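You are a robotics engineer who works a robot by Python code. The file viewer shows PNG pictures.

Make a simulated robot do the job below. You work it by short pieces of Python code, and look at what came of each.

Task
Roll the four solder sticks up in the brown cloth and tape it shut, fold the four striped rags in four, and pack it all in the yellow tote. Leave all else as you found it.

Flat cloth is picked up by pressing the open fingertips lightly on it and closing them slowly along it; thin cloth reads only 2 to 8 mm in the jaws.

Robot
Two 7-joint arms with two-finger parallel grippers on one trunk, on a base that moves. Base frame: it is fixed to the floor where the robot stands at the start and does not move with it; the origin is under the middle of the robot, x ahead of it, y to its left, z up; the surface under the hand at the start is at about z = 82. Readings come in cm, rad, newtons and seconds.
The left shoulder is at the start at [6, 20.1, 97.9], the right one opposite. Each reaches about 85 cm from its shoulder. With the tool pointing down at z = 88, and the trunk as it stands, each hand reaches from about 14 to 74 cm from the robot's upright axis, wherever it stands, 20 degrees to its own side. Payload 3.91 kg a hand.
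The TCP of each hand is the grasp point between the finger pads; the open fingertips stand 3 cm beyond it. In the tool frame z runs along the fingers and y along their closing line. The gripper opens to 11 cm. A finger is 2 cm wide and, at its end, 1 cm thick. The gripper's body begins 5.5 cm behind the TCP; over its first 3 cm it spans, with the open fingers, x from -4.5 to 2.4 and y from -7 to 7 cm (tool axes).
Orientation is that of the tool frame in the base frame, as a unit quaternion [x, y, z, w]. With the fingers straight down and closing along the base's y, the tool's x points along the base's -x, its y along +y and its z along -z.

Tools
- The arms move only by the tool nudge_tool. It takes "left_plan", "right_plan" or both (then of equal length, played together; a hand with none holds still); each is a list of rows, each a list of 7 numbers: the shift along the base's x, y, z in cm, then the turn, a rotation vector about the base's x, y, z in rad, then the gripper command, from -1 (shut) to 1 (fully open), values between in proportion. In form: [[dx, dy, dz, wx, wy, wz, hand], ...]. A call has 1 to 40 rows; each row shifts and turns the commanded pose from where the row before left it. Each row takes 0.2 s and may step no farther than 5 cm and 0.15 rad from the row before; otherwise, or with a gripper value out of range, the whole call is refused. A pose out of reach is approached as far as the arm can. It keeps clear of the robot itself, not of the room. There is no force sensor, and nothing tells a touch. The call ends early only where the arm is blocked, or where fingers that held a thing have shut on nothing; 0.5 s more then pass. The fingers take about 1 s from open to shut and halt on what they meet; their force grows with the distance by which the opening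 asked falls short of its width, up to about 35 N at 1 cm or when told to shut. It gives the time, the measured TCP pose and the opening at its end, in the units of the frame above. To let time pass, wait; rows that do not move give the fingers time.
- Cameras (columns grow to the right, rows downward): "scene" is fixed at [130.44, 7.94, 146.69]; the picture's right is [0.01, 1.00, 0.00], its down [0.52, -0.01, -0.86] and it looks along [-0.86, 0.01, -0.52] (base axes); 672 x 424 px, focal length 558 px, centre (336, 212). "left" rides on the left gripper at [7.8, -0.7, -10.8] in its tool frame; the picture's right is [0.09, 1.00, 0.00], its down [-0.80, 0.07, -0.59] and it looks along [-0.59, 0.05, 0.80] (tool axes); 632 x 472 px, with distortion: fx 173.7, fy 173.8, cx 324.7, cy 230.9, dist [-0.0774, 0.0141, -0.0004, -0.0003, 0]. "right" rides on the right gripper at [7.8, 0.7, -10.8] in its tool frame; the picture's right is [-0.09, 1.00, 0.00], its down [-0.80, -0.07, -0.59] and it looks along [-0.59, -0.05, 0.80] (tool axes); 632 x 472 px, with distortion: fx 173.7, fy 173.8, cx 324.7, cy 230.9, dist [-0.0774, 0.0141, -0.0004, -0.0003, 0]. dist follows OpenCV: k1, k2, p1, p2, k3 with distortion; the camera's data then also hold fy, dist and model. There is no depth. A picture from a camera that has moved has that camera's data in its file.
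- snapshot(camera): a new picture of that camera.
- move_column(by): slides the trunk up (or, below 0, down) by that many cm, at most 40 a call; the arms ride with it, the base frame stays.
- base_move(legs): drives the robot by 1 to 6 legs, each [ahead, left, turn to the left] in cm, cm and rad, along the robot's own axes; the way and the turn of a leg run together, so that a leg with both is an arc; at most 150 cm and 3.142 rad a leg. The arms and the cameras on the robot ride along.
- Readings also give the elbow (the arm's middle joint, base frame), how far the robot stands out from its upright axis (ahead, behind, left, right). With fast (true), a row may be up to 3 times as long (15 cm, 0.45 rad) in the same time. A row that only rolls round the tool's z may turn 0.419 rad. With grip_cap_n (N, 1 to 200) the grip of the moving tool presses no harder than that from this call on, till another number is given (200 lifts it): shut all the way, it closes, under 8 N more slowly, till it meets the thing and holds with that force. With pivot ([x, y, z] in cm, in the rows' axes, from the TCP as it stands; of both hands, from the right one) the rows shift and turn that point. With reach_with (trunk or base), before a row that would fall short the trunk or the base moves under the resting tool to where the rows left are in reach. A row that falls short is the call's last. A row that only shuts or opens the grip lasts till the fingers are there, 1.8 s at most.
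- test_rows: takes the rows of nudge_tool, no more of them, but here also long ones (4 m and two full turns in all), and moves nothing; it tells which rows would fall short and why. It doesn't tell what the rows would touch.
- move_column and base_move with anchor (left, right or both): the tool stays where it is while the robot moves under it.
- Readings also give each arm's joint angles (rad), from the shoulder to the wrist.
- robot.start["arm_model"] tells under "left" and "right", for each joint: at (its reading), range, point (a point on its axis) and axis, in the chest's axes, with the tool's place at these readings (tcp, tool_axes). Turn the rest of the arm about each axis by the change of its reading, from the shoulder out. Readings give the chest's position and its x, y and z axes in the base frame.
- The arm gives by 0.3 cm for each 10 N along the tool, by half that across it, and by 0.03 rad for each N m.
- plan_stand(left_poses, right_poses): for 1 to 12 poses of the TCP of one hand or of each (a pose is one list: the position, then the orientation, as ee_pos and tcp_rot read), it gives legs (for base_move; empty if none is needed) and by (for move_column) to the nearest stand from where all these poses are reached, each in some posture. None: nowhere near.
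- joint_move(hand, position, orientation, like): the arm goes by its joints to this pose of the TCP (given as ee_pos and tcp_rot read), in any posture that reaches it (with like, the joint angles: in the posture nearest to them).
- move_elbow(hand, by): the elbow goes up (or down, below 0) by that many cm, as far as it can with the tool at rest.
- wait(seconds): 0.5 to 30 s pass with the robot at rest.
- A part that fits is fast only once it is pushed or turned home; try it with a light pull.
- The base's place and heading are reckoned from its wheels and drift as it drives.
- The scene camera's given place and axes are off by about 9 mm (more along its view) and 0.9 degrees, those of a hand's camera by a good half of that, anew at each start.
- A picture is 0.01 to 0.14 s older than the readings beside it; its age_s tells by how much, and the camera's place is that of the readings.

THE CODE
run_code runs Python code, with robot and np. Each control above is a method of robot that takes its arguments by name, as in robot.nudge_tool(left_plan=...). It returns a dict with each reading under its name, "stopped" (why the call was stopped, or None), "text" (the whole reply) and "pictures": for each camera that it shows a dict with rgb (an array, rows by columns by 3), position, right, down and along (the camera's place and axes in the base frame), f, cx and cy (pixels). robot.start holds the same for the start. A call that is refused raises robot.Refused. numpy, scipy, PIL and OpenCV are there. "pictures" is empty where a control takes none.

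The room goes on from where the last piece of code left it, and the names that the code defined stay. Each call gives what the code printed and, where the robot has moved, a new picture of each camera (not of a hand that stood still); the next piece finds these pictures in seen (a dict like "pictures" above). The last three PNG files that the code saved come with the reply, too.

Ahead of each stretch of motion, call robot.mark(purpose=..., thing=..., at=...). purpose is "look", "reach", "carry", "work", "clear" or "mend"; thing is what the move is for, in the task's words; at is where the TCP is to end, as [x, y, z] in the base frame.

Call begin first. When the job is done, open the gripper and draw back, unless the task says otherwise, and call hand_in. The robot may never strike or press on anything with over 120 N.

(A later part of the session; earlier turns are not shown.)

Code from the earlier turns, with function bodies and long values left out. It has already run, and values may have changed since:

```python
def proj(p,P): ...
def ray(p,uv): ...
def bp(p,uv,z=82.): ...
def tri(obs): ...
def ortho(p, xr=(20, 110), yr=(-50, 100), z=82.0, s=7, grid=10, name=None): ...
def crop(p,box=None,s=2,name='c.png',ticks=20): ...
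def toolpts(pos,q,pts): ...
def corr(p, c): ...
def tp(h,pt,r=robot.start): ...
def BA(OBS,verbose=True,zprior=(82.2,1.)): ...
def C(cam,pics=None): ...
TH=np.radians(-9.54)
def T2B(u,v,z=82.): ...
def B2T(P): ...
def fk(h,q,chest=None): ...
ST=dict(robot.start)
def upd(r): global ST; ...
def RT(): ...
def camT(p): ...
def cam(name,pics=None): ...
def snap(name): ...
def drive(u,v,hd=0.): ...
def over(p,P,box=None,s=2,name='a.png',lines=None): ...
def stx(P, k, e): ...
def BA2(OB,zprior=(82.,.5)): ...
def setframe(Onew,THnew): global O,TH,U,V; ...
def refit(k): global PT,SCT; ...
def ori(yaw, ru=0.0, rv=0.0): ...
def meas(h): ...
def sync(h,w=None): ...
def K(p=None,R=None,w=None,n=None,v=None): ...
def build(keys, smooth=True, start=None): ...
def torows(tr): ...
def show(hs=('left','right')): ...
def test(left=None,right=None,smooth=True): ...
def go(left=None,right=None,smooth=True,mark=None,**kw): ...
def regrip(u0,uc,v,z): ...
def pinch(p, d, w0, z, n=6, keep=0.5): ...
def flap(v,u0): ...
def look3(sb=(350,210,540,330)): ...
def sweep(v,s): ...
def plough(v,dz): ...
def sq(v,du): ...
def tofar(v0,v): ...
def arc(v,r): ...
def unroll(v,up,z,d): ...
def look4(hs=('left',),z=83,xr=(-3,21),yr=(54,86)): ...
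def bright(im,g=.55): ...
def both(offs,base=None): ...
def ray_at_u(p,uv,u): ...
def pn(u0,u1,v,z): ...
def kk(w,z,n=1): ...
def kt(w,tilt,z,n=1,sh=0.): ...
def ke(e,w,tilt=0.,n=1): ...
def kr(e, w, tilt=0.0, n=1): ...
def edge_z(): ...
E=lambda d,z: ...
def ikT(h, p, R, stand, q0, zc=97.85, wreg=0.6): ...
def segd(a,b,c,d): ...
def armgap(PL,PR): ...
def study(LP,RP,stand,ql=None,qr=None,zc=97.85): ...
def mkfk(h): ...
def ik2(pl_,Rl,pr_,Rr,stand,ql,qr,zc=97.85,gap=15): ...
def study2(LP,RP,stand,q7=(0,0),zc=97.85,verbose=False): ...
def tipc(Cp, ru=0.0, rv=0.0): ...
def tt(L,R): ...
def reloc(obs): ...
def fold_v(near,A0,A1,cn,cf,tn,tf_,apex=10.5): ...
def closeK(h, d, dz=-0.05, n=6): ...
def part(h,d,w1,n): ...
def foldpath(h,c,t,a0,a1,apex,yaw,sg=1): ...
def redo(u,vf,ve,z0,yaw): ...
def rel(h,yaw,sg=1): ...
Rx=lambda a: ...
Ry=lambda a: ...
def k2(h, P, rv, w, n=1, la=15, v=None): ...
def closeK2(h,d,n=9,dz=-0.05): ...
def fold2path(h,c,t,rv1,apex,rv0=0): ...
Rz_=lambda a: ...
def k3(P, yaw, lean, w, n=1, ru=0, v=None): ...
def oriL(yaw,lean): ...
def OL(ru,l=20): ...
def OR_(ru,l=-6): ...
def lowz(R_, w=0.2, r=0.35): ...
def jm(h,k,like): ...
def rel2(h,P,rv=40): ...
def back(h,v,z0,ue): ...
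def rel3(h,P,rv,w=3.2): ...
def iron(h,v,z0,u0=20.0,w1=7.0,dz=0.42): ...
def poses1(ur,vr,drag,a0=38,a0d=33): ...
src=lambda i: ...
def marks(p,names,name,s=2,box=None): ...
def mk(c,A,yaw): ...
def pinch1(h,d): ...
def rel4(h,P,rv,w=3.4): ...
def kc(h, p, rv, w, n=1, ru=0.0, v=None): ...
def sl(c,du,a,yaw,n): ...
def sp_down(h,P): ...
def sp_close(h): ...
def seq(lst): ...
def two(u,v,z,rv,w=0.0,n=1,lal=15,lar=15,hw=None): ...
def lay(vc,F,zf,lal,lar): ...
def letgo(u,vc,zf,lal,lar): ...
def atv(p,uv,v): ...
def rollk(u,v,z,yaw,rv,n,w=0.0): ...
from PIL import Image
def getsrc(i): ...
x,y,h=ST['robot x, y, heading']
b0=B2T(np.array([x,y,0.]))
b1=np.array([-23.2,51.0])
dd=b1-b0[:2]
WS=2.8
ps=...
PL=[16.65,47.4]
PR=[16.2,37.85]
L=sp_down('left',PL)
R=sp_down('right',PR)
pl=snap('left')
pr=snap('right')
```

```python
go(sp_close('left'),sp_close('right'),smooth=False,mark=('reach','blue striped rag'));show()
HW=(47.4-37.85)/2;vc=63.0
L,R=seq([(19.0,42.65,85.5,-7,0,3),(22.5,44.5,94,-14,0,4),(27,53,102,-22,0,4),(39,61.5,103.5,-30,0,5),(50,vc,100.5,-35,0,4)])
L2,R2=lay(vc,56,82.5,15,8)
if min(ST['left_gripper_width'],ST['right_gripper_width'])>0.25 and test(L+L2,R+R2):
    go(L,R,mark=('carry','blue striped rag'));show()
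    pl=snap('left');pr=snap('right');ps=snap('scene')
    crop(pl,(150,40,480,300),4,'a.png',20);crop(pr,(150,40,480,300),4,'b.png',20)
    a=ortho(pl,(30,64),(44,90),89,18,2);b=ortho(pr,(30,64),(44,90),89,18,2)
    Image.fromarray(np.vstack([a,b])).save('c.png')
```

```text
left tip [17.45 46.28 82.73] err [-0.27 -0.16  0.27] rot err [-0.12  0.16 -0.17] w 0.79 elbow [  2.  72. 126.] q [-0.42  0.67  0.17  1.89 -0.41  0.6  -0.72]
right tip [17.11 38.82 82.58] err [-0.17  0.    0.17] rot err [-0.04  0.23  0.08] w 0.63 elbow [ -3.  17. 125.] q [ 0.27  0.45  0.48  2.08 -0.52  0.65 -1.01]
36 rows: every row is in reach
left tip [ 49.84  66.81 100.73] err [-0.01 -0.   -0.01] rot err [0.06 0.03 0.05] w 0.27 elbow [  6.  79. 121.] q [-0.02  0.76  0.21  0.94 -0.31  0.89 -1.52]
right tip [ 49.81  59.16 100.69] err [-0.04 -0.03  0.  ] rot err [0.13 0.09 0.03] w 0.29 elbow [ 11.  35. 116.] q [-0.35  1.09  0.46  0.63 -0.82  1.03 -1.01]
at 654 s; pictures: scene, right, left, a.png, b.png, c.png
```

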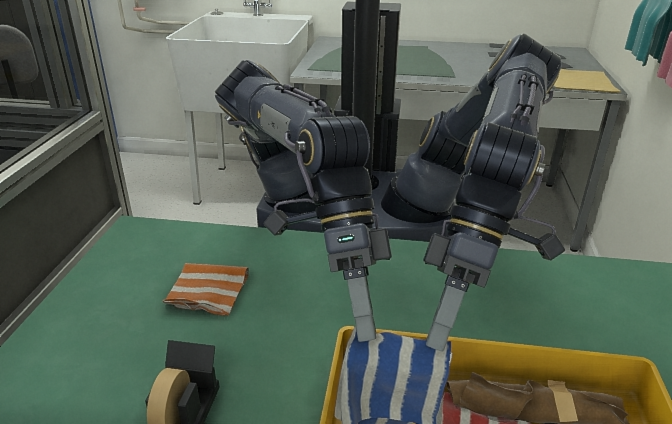

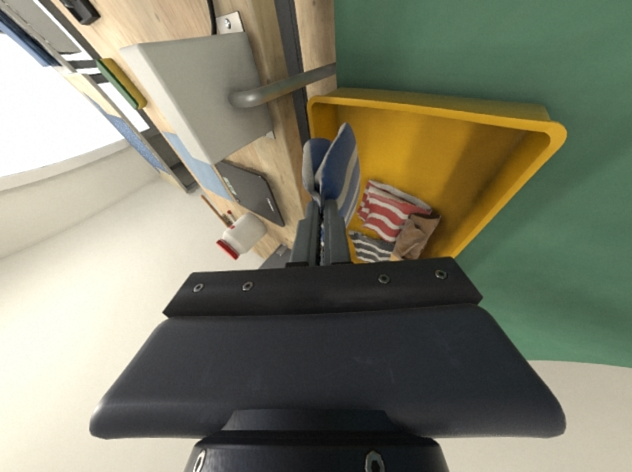

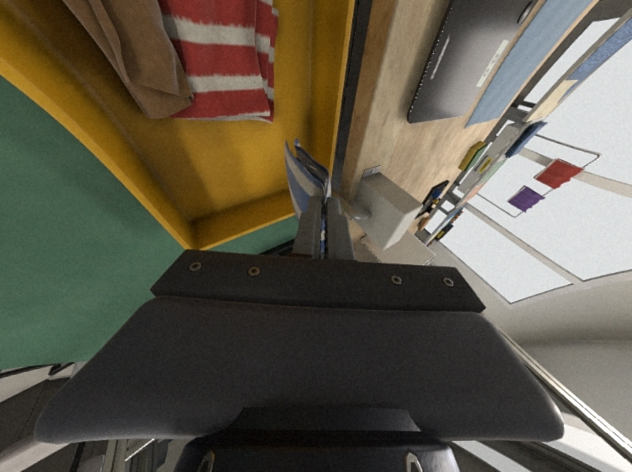

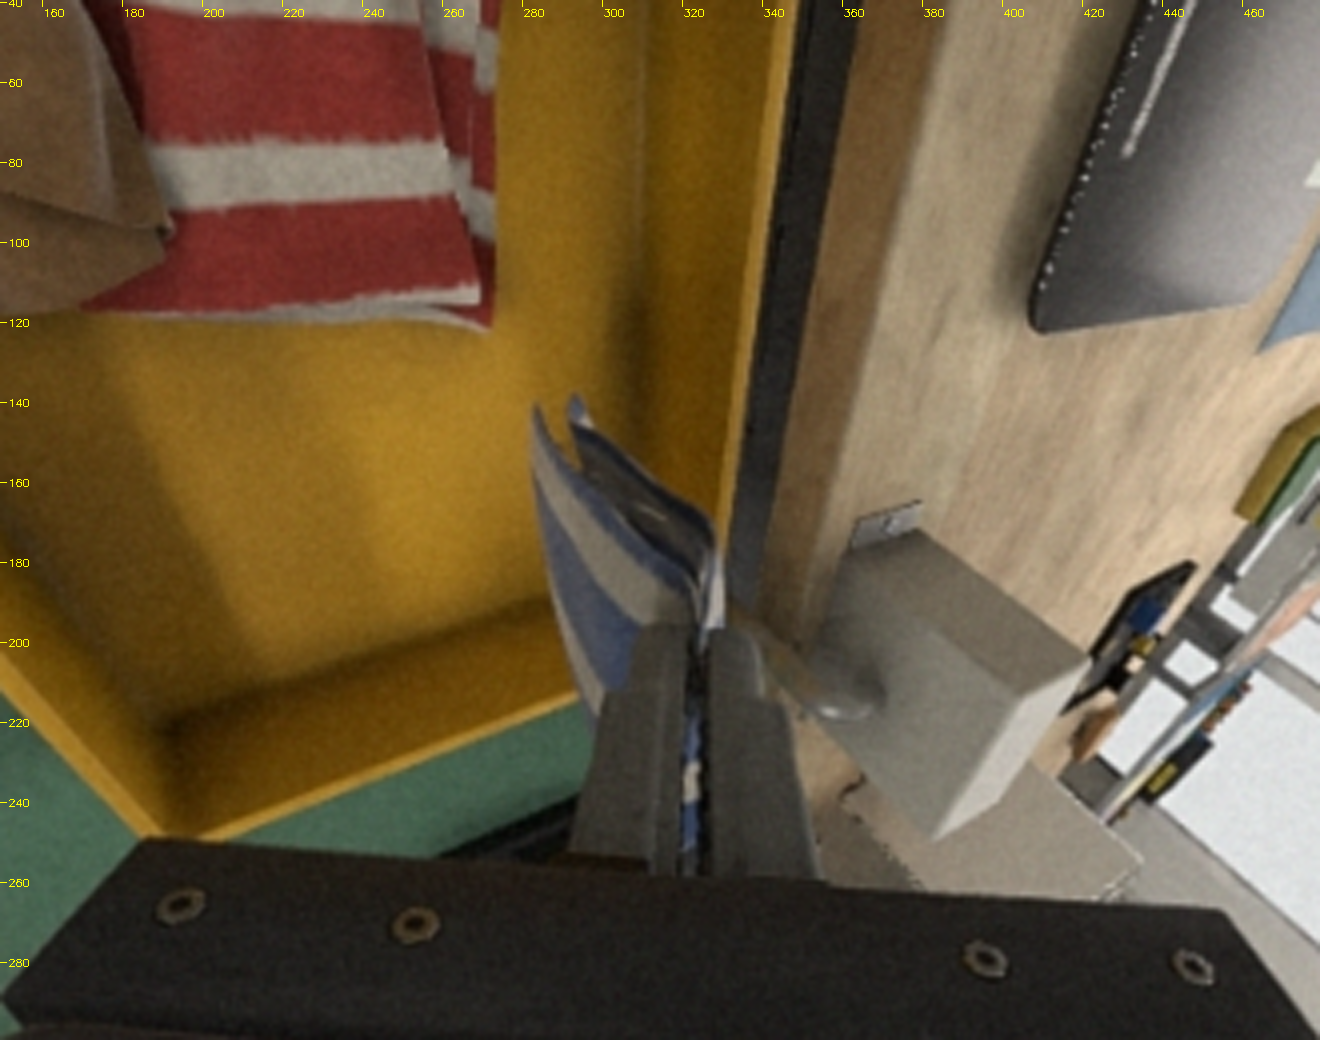

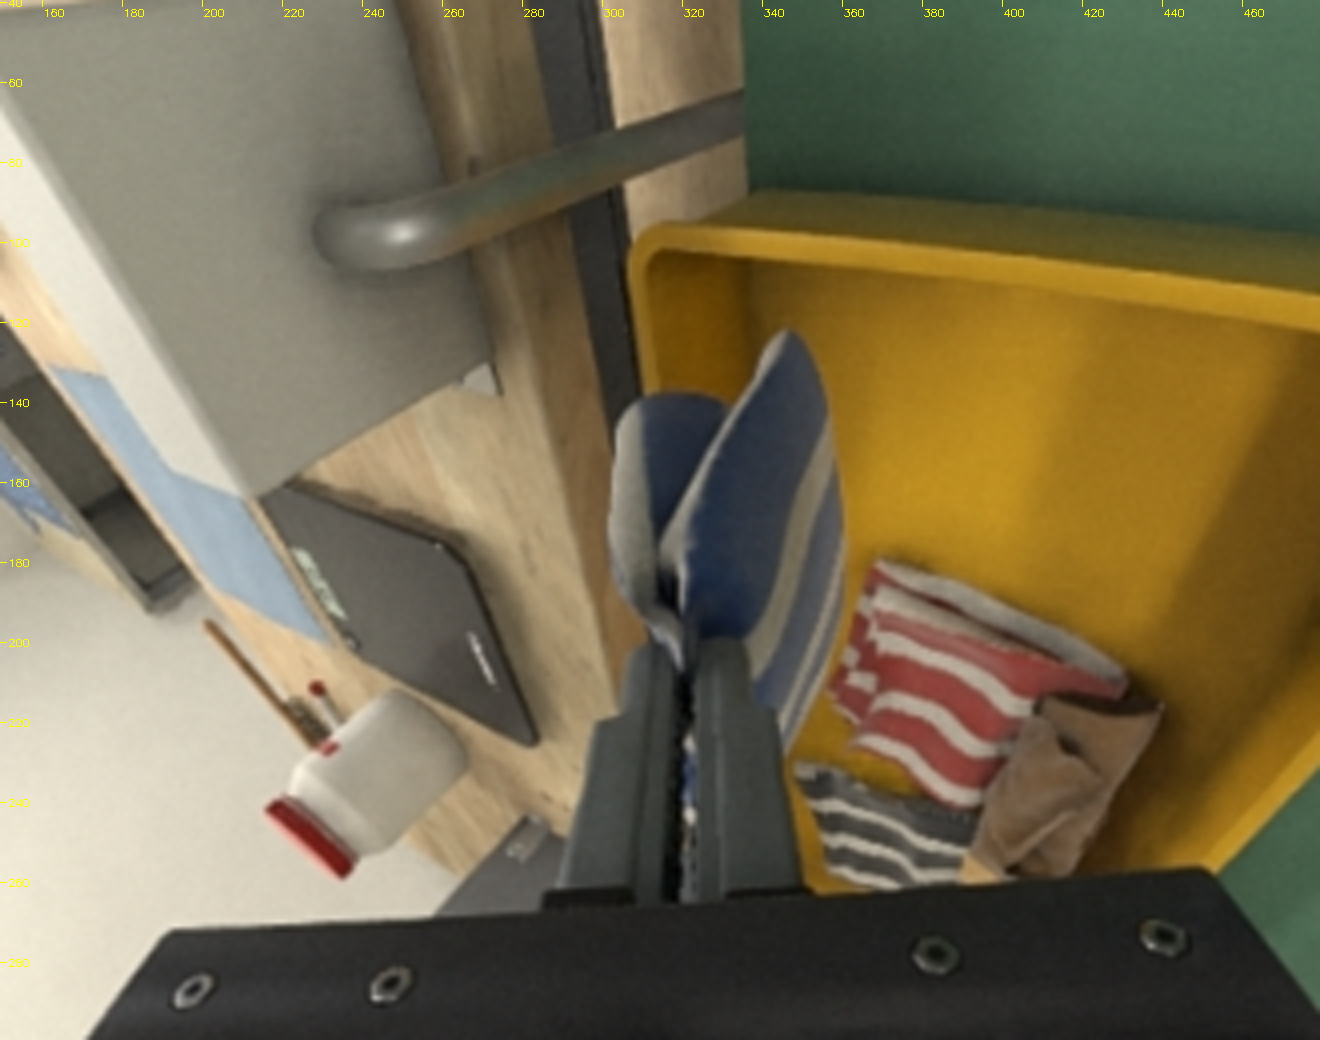

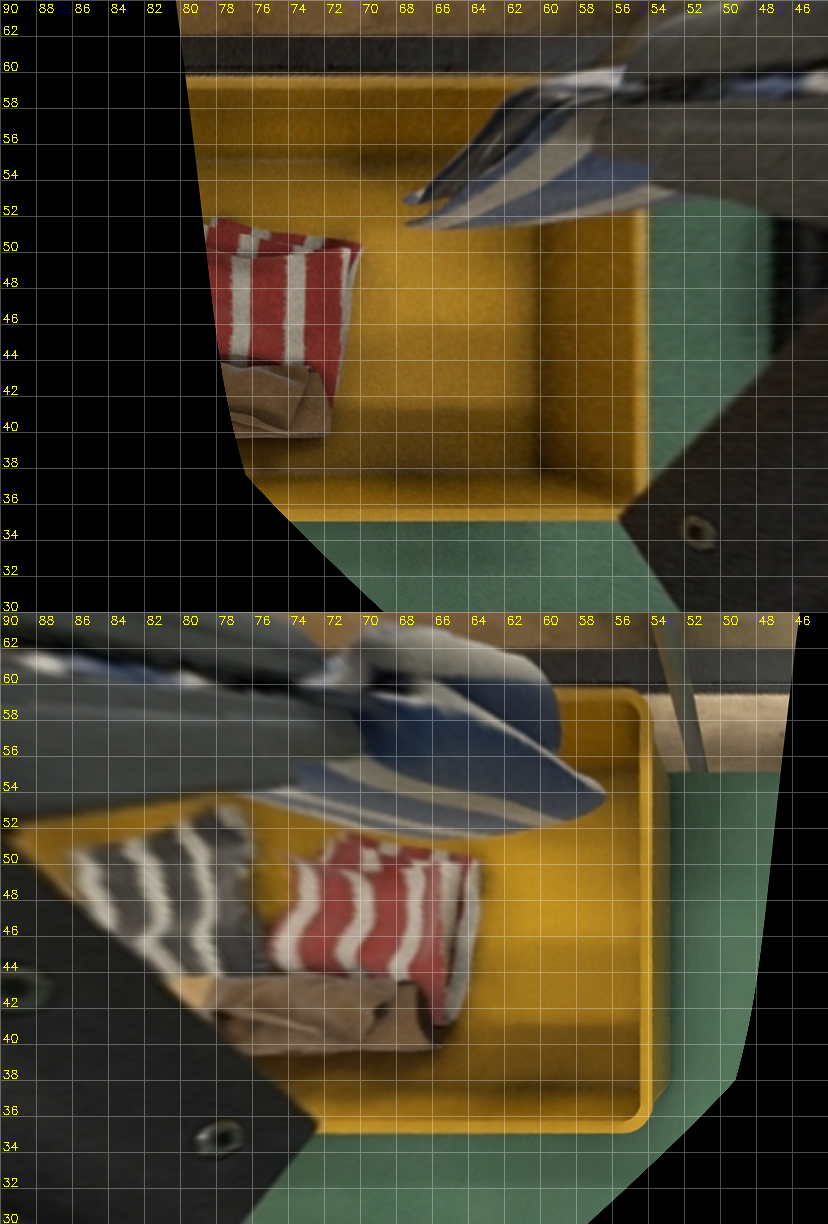

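```python
crop(ps,(310,315,480,424),7,'a.png',10)
for uv in [(312,138),(303,150),(328,141),(346,122)]:
    print(uv,[ (atv(pr,uv,v)).round(1) for v in (56,57,58,59)])
for uv in [(283,141),(293,138)]:
    print(uv,[ (atv(pl,uv,v)).round(1) for v in (67,68,69)])
```

```text
(312, 138) [array([54.6, 56. , 95. ]), array([56.2, 57. , 93.1]), array([57.7, 58. , 91.2]), array([59.3, 59. , 89.4])]
(303, 150) [array([53.9, 56. , 97.4]), array([55.3, 57. , 95.9]), array([56.8, 58. , 94.3]), array([58.2, 59. , 92.8])]
(328, 141) [array([52.7, 56. , 94.9]), array([54., 57., 93.]), array([55.3, 58. , 91.2]), array([56.6, 59. , 89.3])]
(346, 122) [array([53.5, 56. , 89.9]), array([54.8, 57. , 87.3]), array([56.2, 58. , 84.8]), array([57.6, 59. , 82.2])]
(283, 141) [array([52. , 67. , 87.9]), array([51.1, 68. , 90. ]), array([50.2, 69. , 92.1])]
(293, 138) [array([53.6, 67. , 87.6]), array([52.6, 68. , 89.7]), array([51.5, 69. , 91.9])]
at 654 s; pictures: a.png
```

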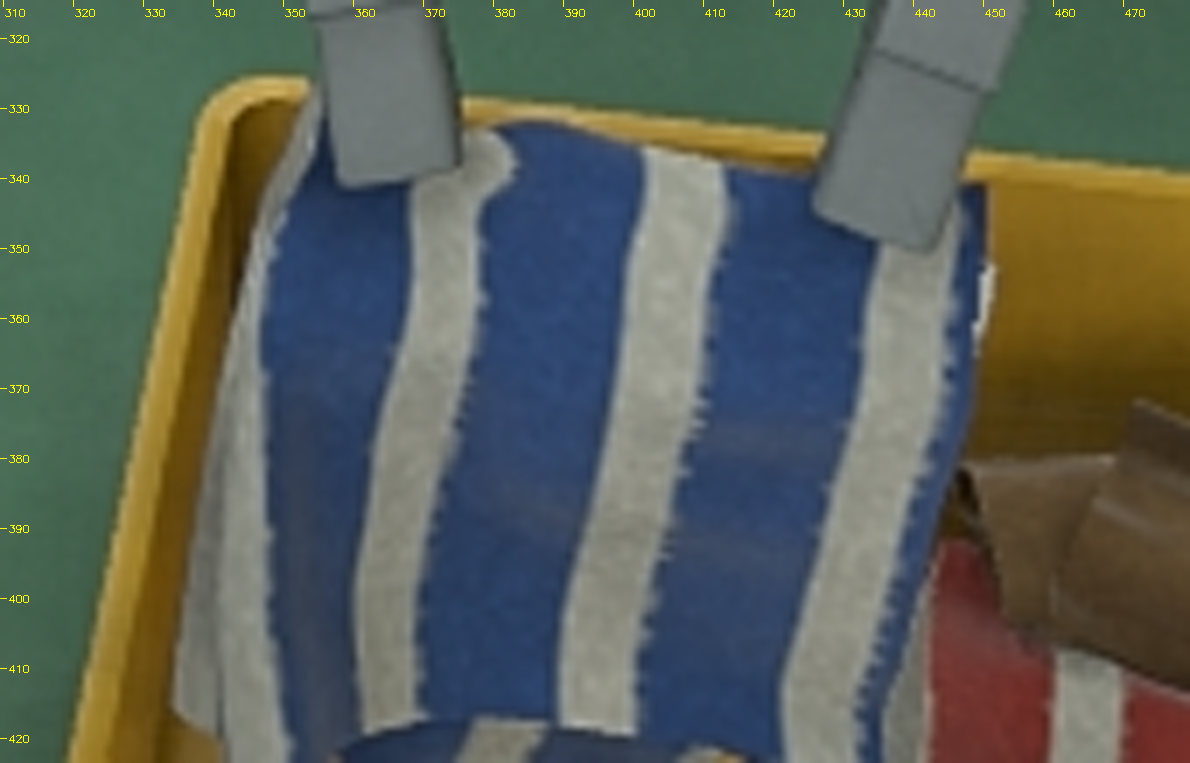

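```python
vc=63.1
L2,R2=seq([(51.4,vc,94.3,-36,0,4,15,11),(48.8,vc,92.1,-34,0,3,15,8),(45.8,vc,89.2,-29,0,3,15,8),(44.4,vc,86.1,-21,0,3,15,8),(44.0,vc,83.45,-12,0,3,15,8)])
if test(L2,R2):
    go(L2,R2,mark=('carry','blue striped rag'));show()
    pl=snap('left');pr=snap('right');ps=snap('scene')
    crop(pl,(200,100,480,290),4,'a.png',20);crop(pr,(170,100,450,290),4,'b.png',20);crop(ps,(310,315,480,424),6,'c.png',20)
```

```text
16 rows: every row is in reach
left tip [43.87 66.91 83.8 ] err [-0.07  0.    0.07] rot err [-0.19 -0.39 -0.03] w 0.27 elbow [ 10.  80. 116.] q [ 0.06  0.94  0.18  1.03 -0.27  0.99 -1.49]
right tip [43.96 59.12 83.63] err [-0.02 -0.2   0.07] rot err [ 0.13 -0.08 -0.05] w 0.29 elbow [ 14.  37. 110.] q [-0.31  1.3   0.45  0.63 -0.76  1.22 -0.94]
at 659 s; pictures: scene, right, left, a.png, b.png, c.png
```

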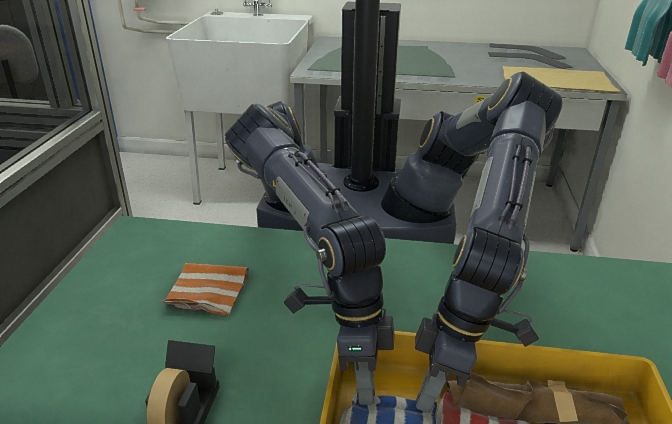

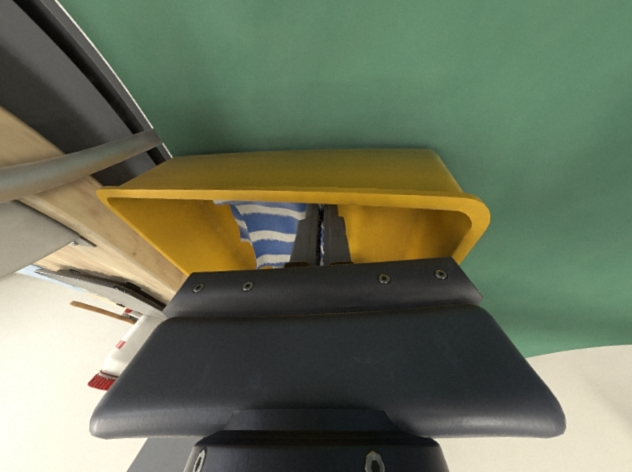

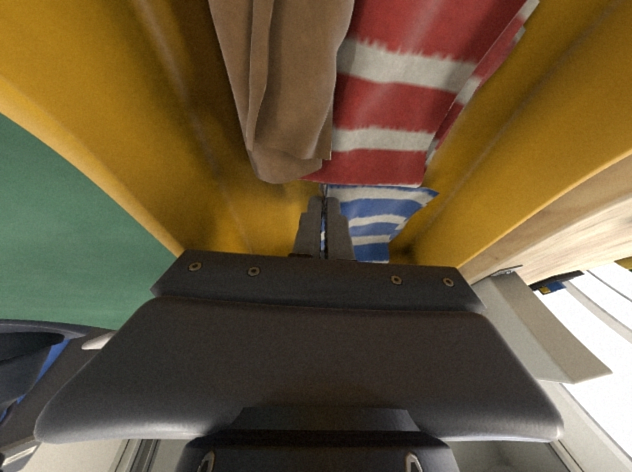

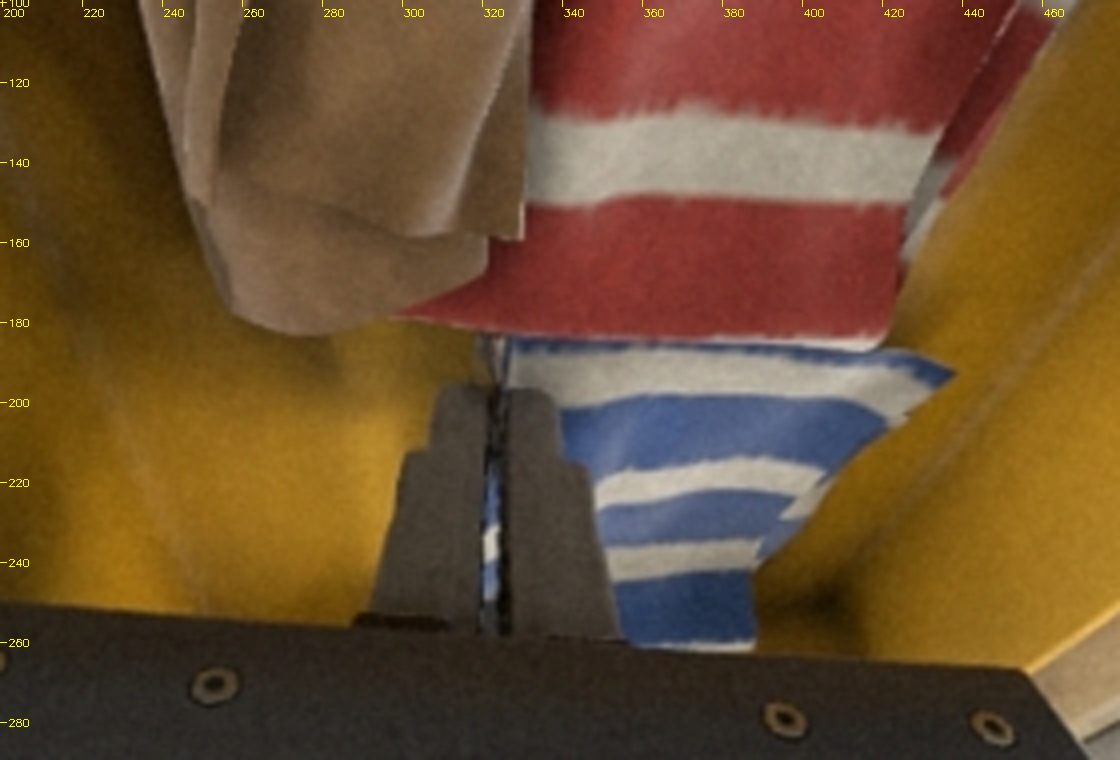

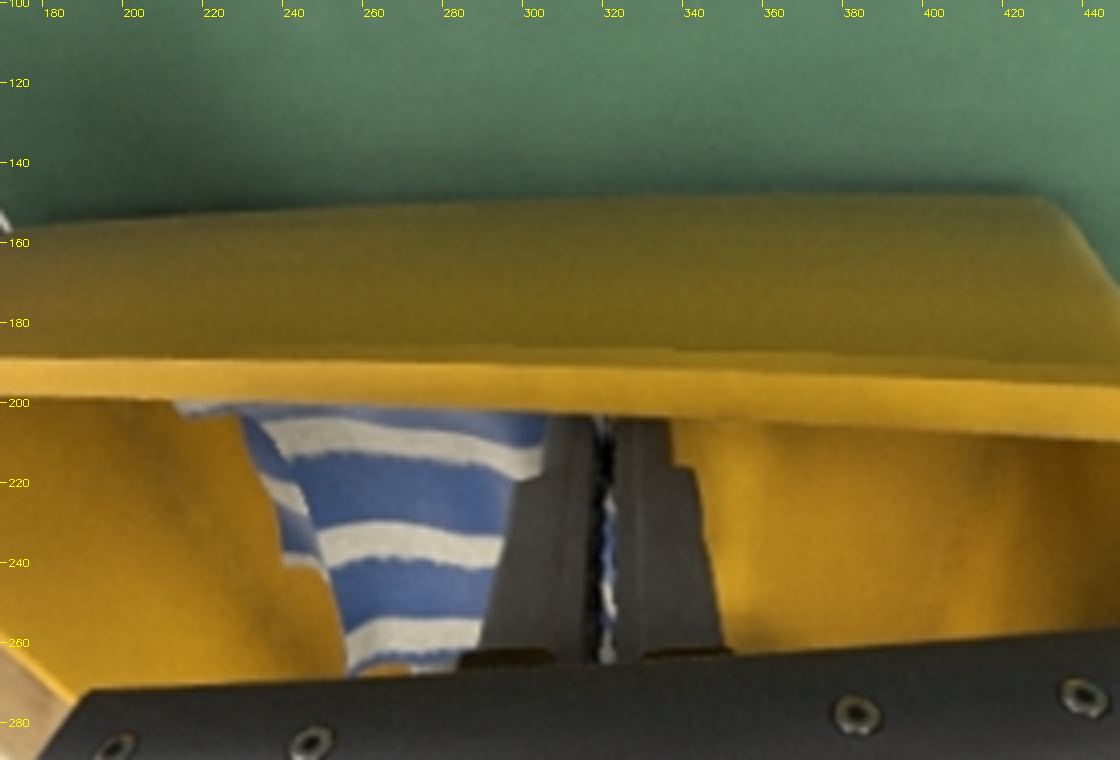

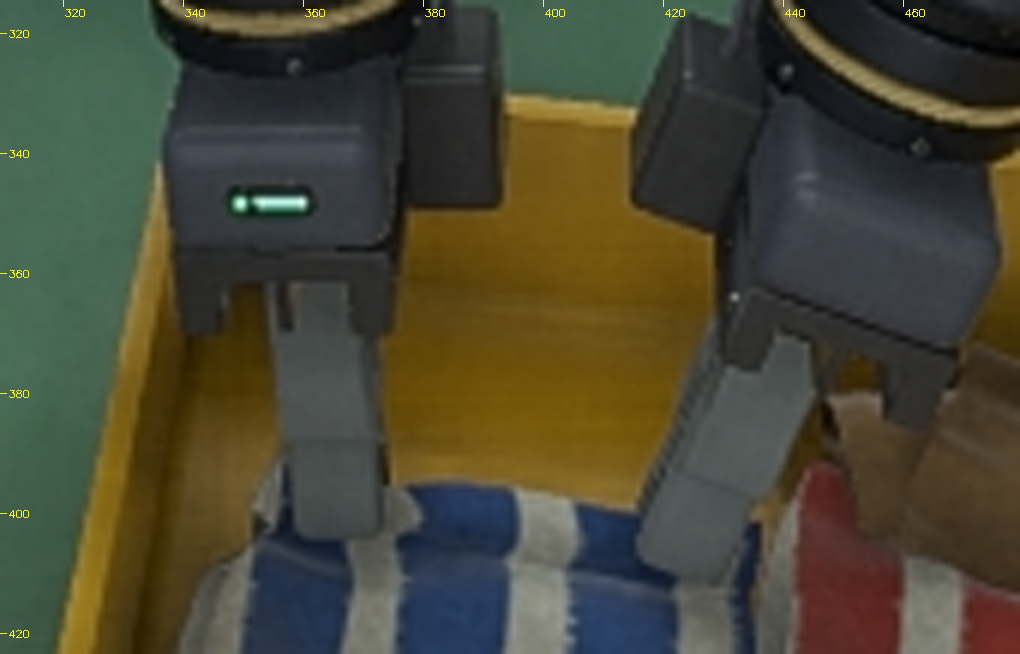

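```python
L3,R3=letgo(44.0,vc,82.5,15,8)
L4,R4=seq([(41.2,vc,92.0,-16,3.5,2,15,10)])
if test(L3+L4,R3+R4,False):
    go(L3+L4,R3+R4,smooth=False,mark=('clear','blue striped rag'));show()
    pl=snap('left');pr=snap('right');ps=snap('scene')
    crop(pl,(240,120,460,290),5,'a.png',20);crop(pr,(190,110,410,280),5,'b.png',20);ortho(pl,(38,60),(52,76),82.9,40,1,'c.png')
```

```text
10 rows: every row is in reach
left tip [41.11 66.87 92.28] err [-0.02 -0.04  0.01] rot err [ 0.14 -0.15  0.14] w 3.46 elbow [  5.  80. 121.] q [ 0.02  0.72  0.19  1.16 -0.27  1.01 -1.45]
right tip [41.14 59.11 92.14] err [-0.01 -0.2   0.  ] rot err [-0.03 -0.06 -0.34] w 3.55 elbow [ 11.  34. 116.] q [-0.32  1.08  0.48  0.84 -0.77  1.2  -0.84]
at 662 s; pictures: scene, right, left, a.png, b.png, c.png
```

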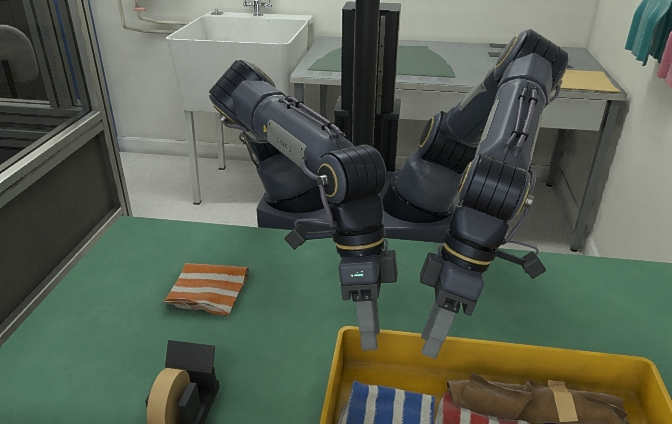

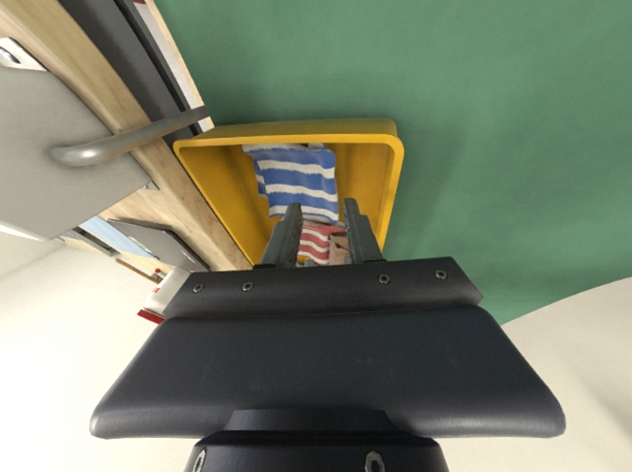

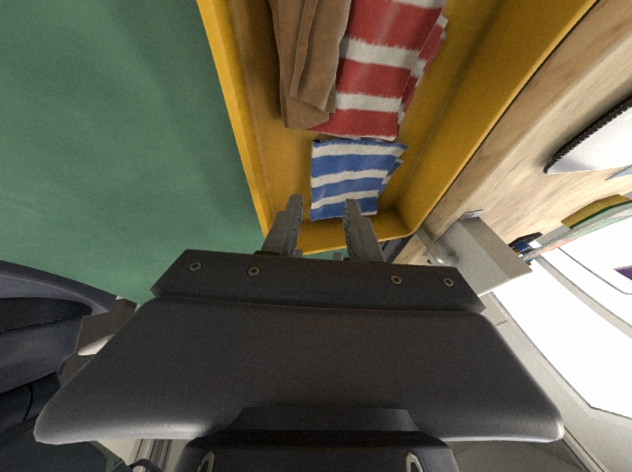

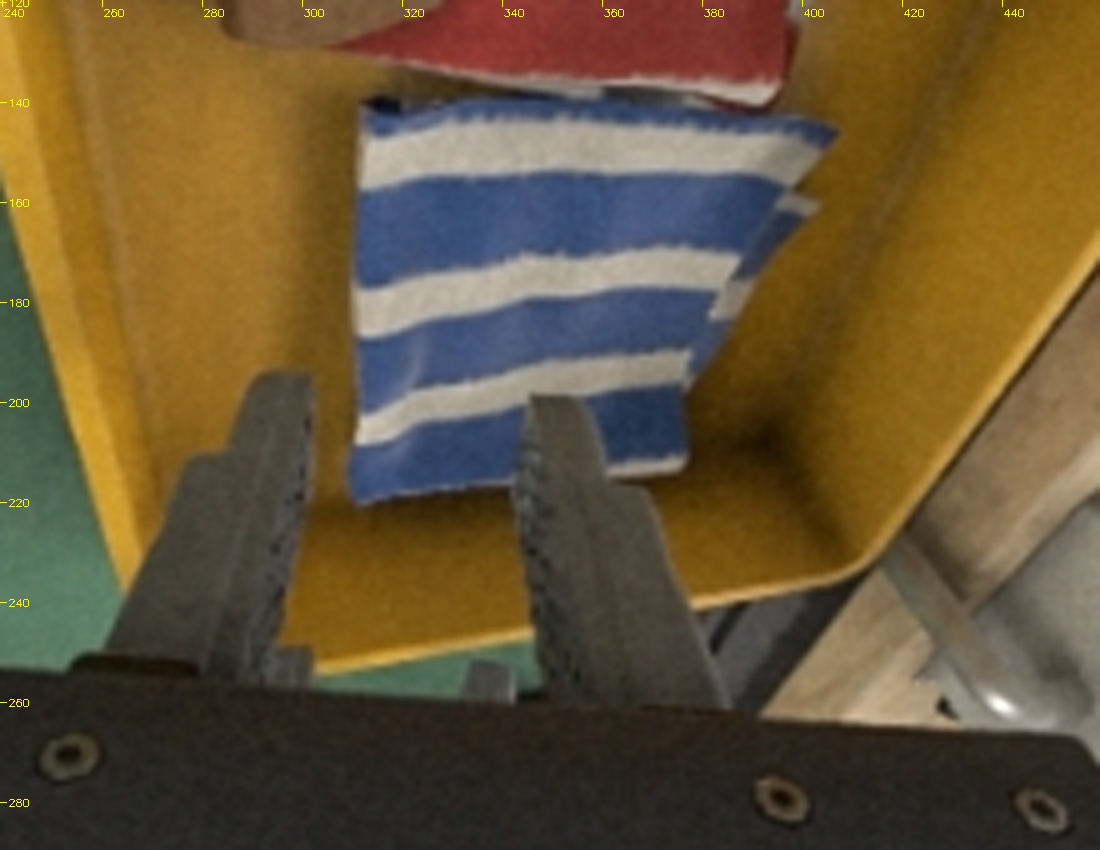

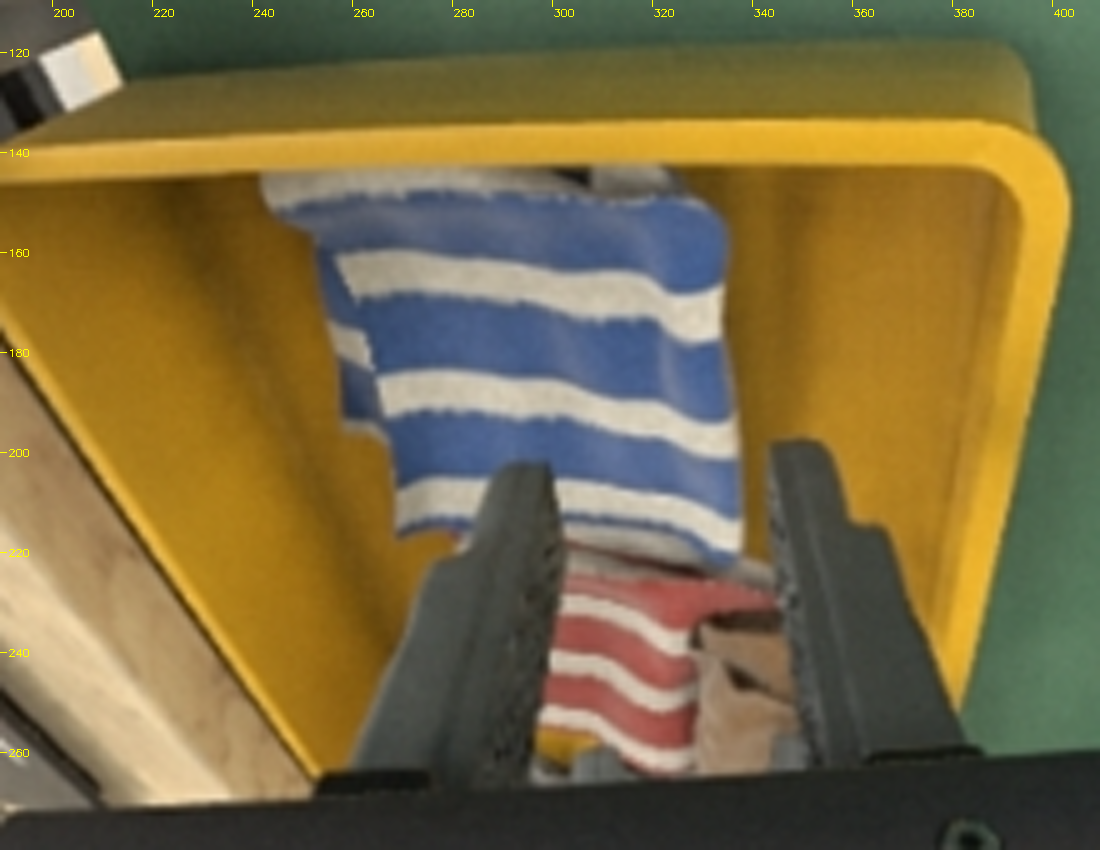

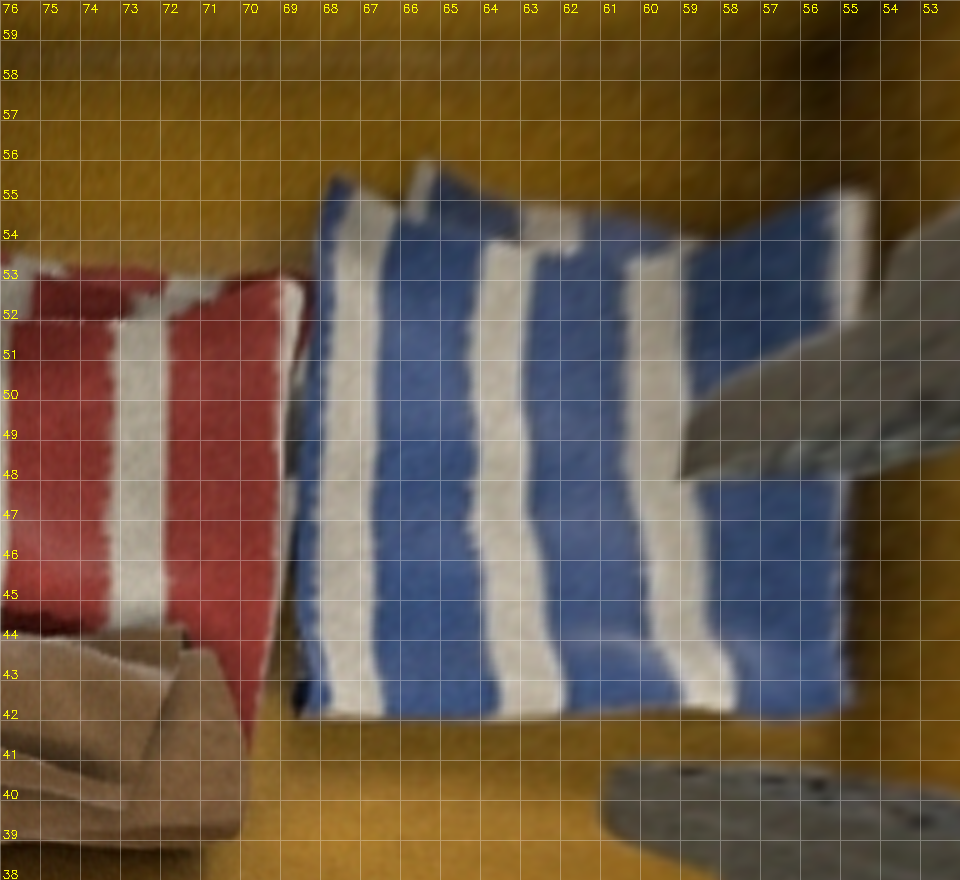

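```python
HW=4.75
L,R=seq([(30,54,93,-12,3.2,4,15,13),(19,34,90,-7,2.9,7),(17.0,27.9,87.0,-5.5,WS,3)])
if test(L,R):
    go(L,R,mark=('reach','orange striped rag'));show()
    pl=snap('left');pr=snap('right');ps=snap('scene')
    ortho(pl,(10,34),(16,40),82.6,38,1,'a.png');ortho(pr,(10,34),(16,40),82.6,38,1,'b.png');crop(ps,(150,240,280,330),8,'c.png',10)
```

```text
16 rows: every row is in reach
left tip [17.01 31.64 87.32] err [ 0.04 -0.04  0.03] rot err [-0.11 -0.11  0.28] w 2.84 elbow [  2.  62. 124.] q [-0.74  0.86  0.16  1.51 -0.34  0.81 -0.52]
right tip [16.95 23.95 87.27] err [-0.02 -0.17  0.04] rot err [ 0.06 -0.19  0.19] w 2.95 elbow [-11.  14. 127.] q [ 0.77  0.23  0.6   1.97 -0.25  0.89 -1.64]
at 666 s; pictures: scene, right, left, a.png, b.png, c.png
```

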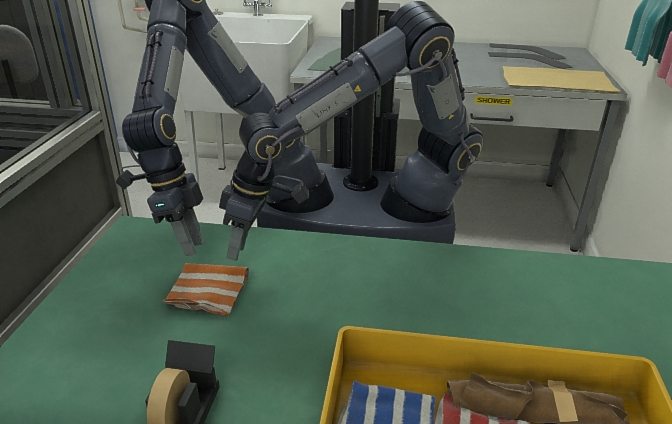

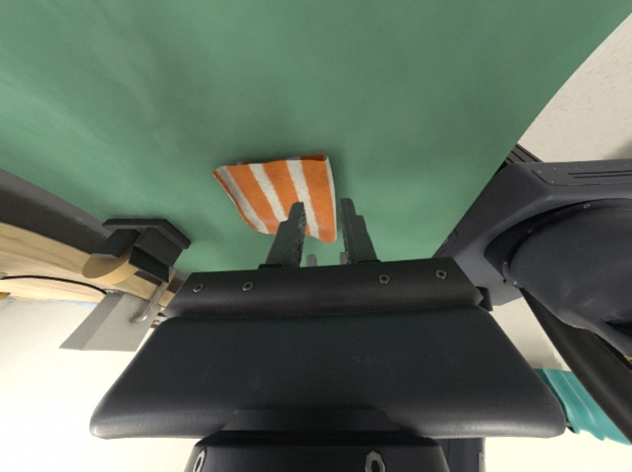

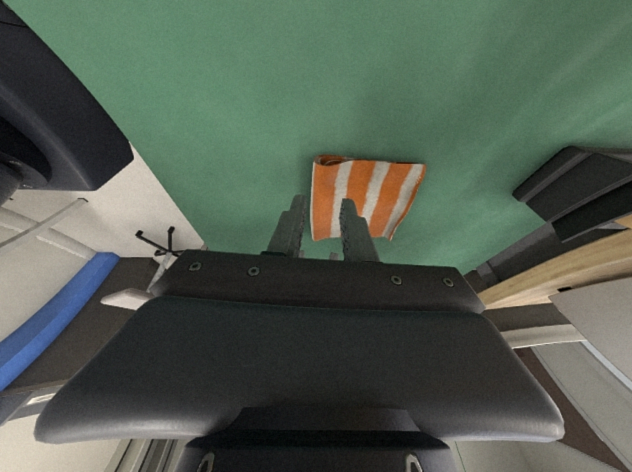

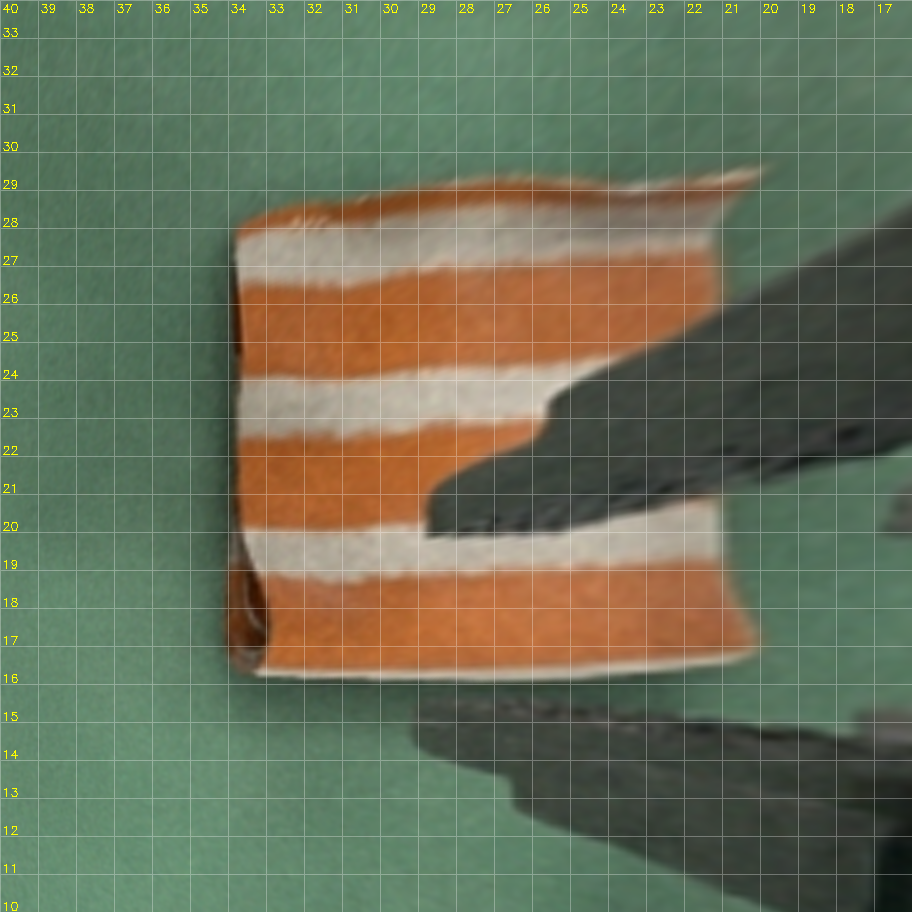

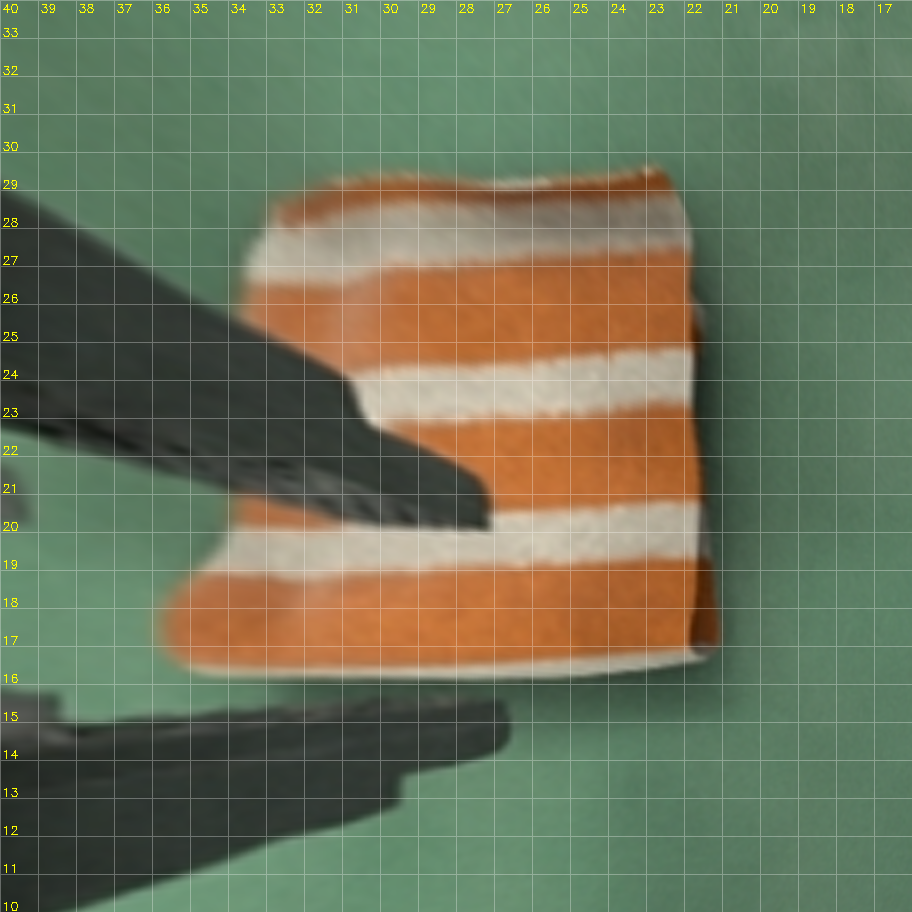

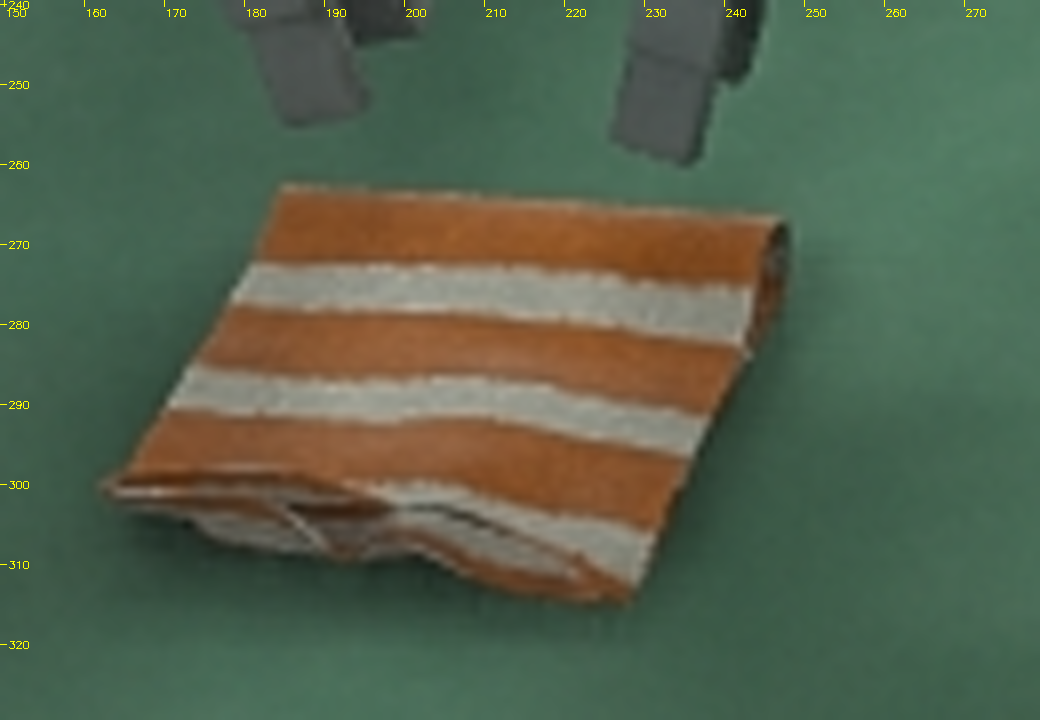

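```python
PL=[17.2,32.5];PR=[17.5,22.9]
L=sp_down('left',PL);R=sp_down('right',PR);L[0]['n']=R[0]['n']=3
go(L,R,mark=('reach','orange striped rag'));show()
pl=snap('left');pr=snap('right');crop(pl,(240,150,440,250),5,'a.png',20);crop(pr,(180,150,400,250),5,'b.png',20)
```

```text
left tip [17.19 31.5  82.55] err [ 0.01 -0.03  0.21] rot err [-0.19 -0.35  0.39] w 2.84 elbow [  3.  61. 123.] q [-0.73  0.94  0.13  1.54 -0.37  0.69 -0.51]
right tip [17.43 23.76 82.44] err [-0.05 -0.1   0.14] rot err [ 0.14 -0.1   0.21] w 2.95 elbow [ -8.  12. 125.] q [ 0.75  0.35  0.54  2.   -0.35  0.76 -1.6 ]
at 667 s; pictures: scene, right, left, a.png, b.png
```

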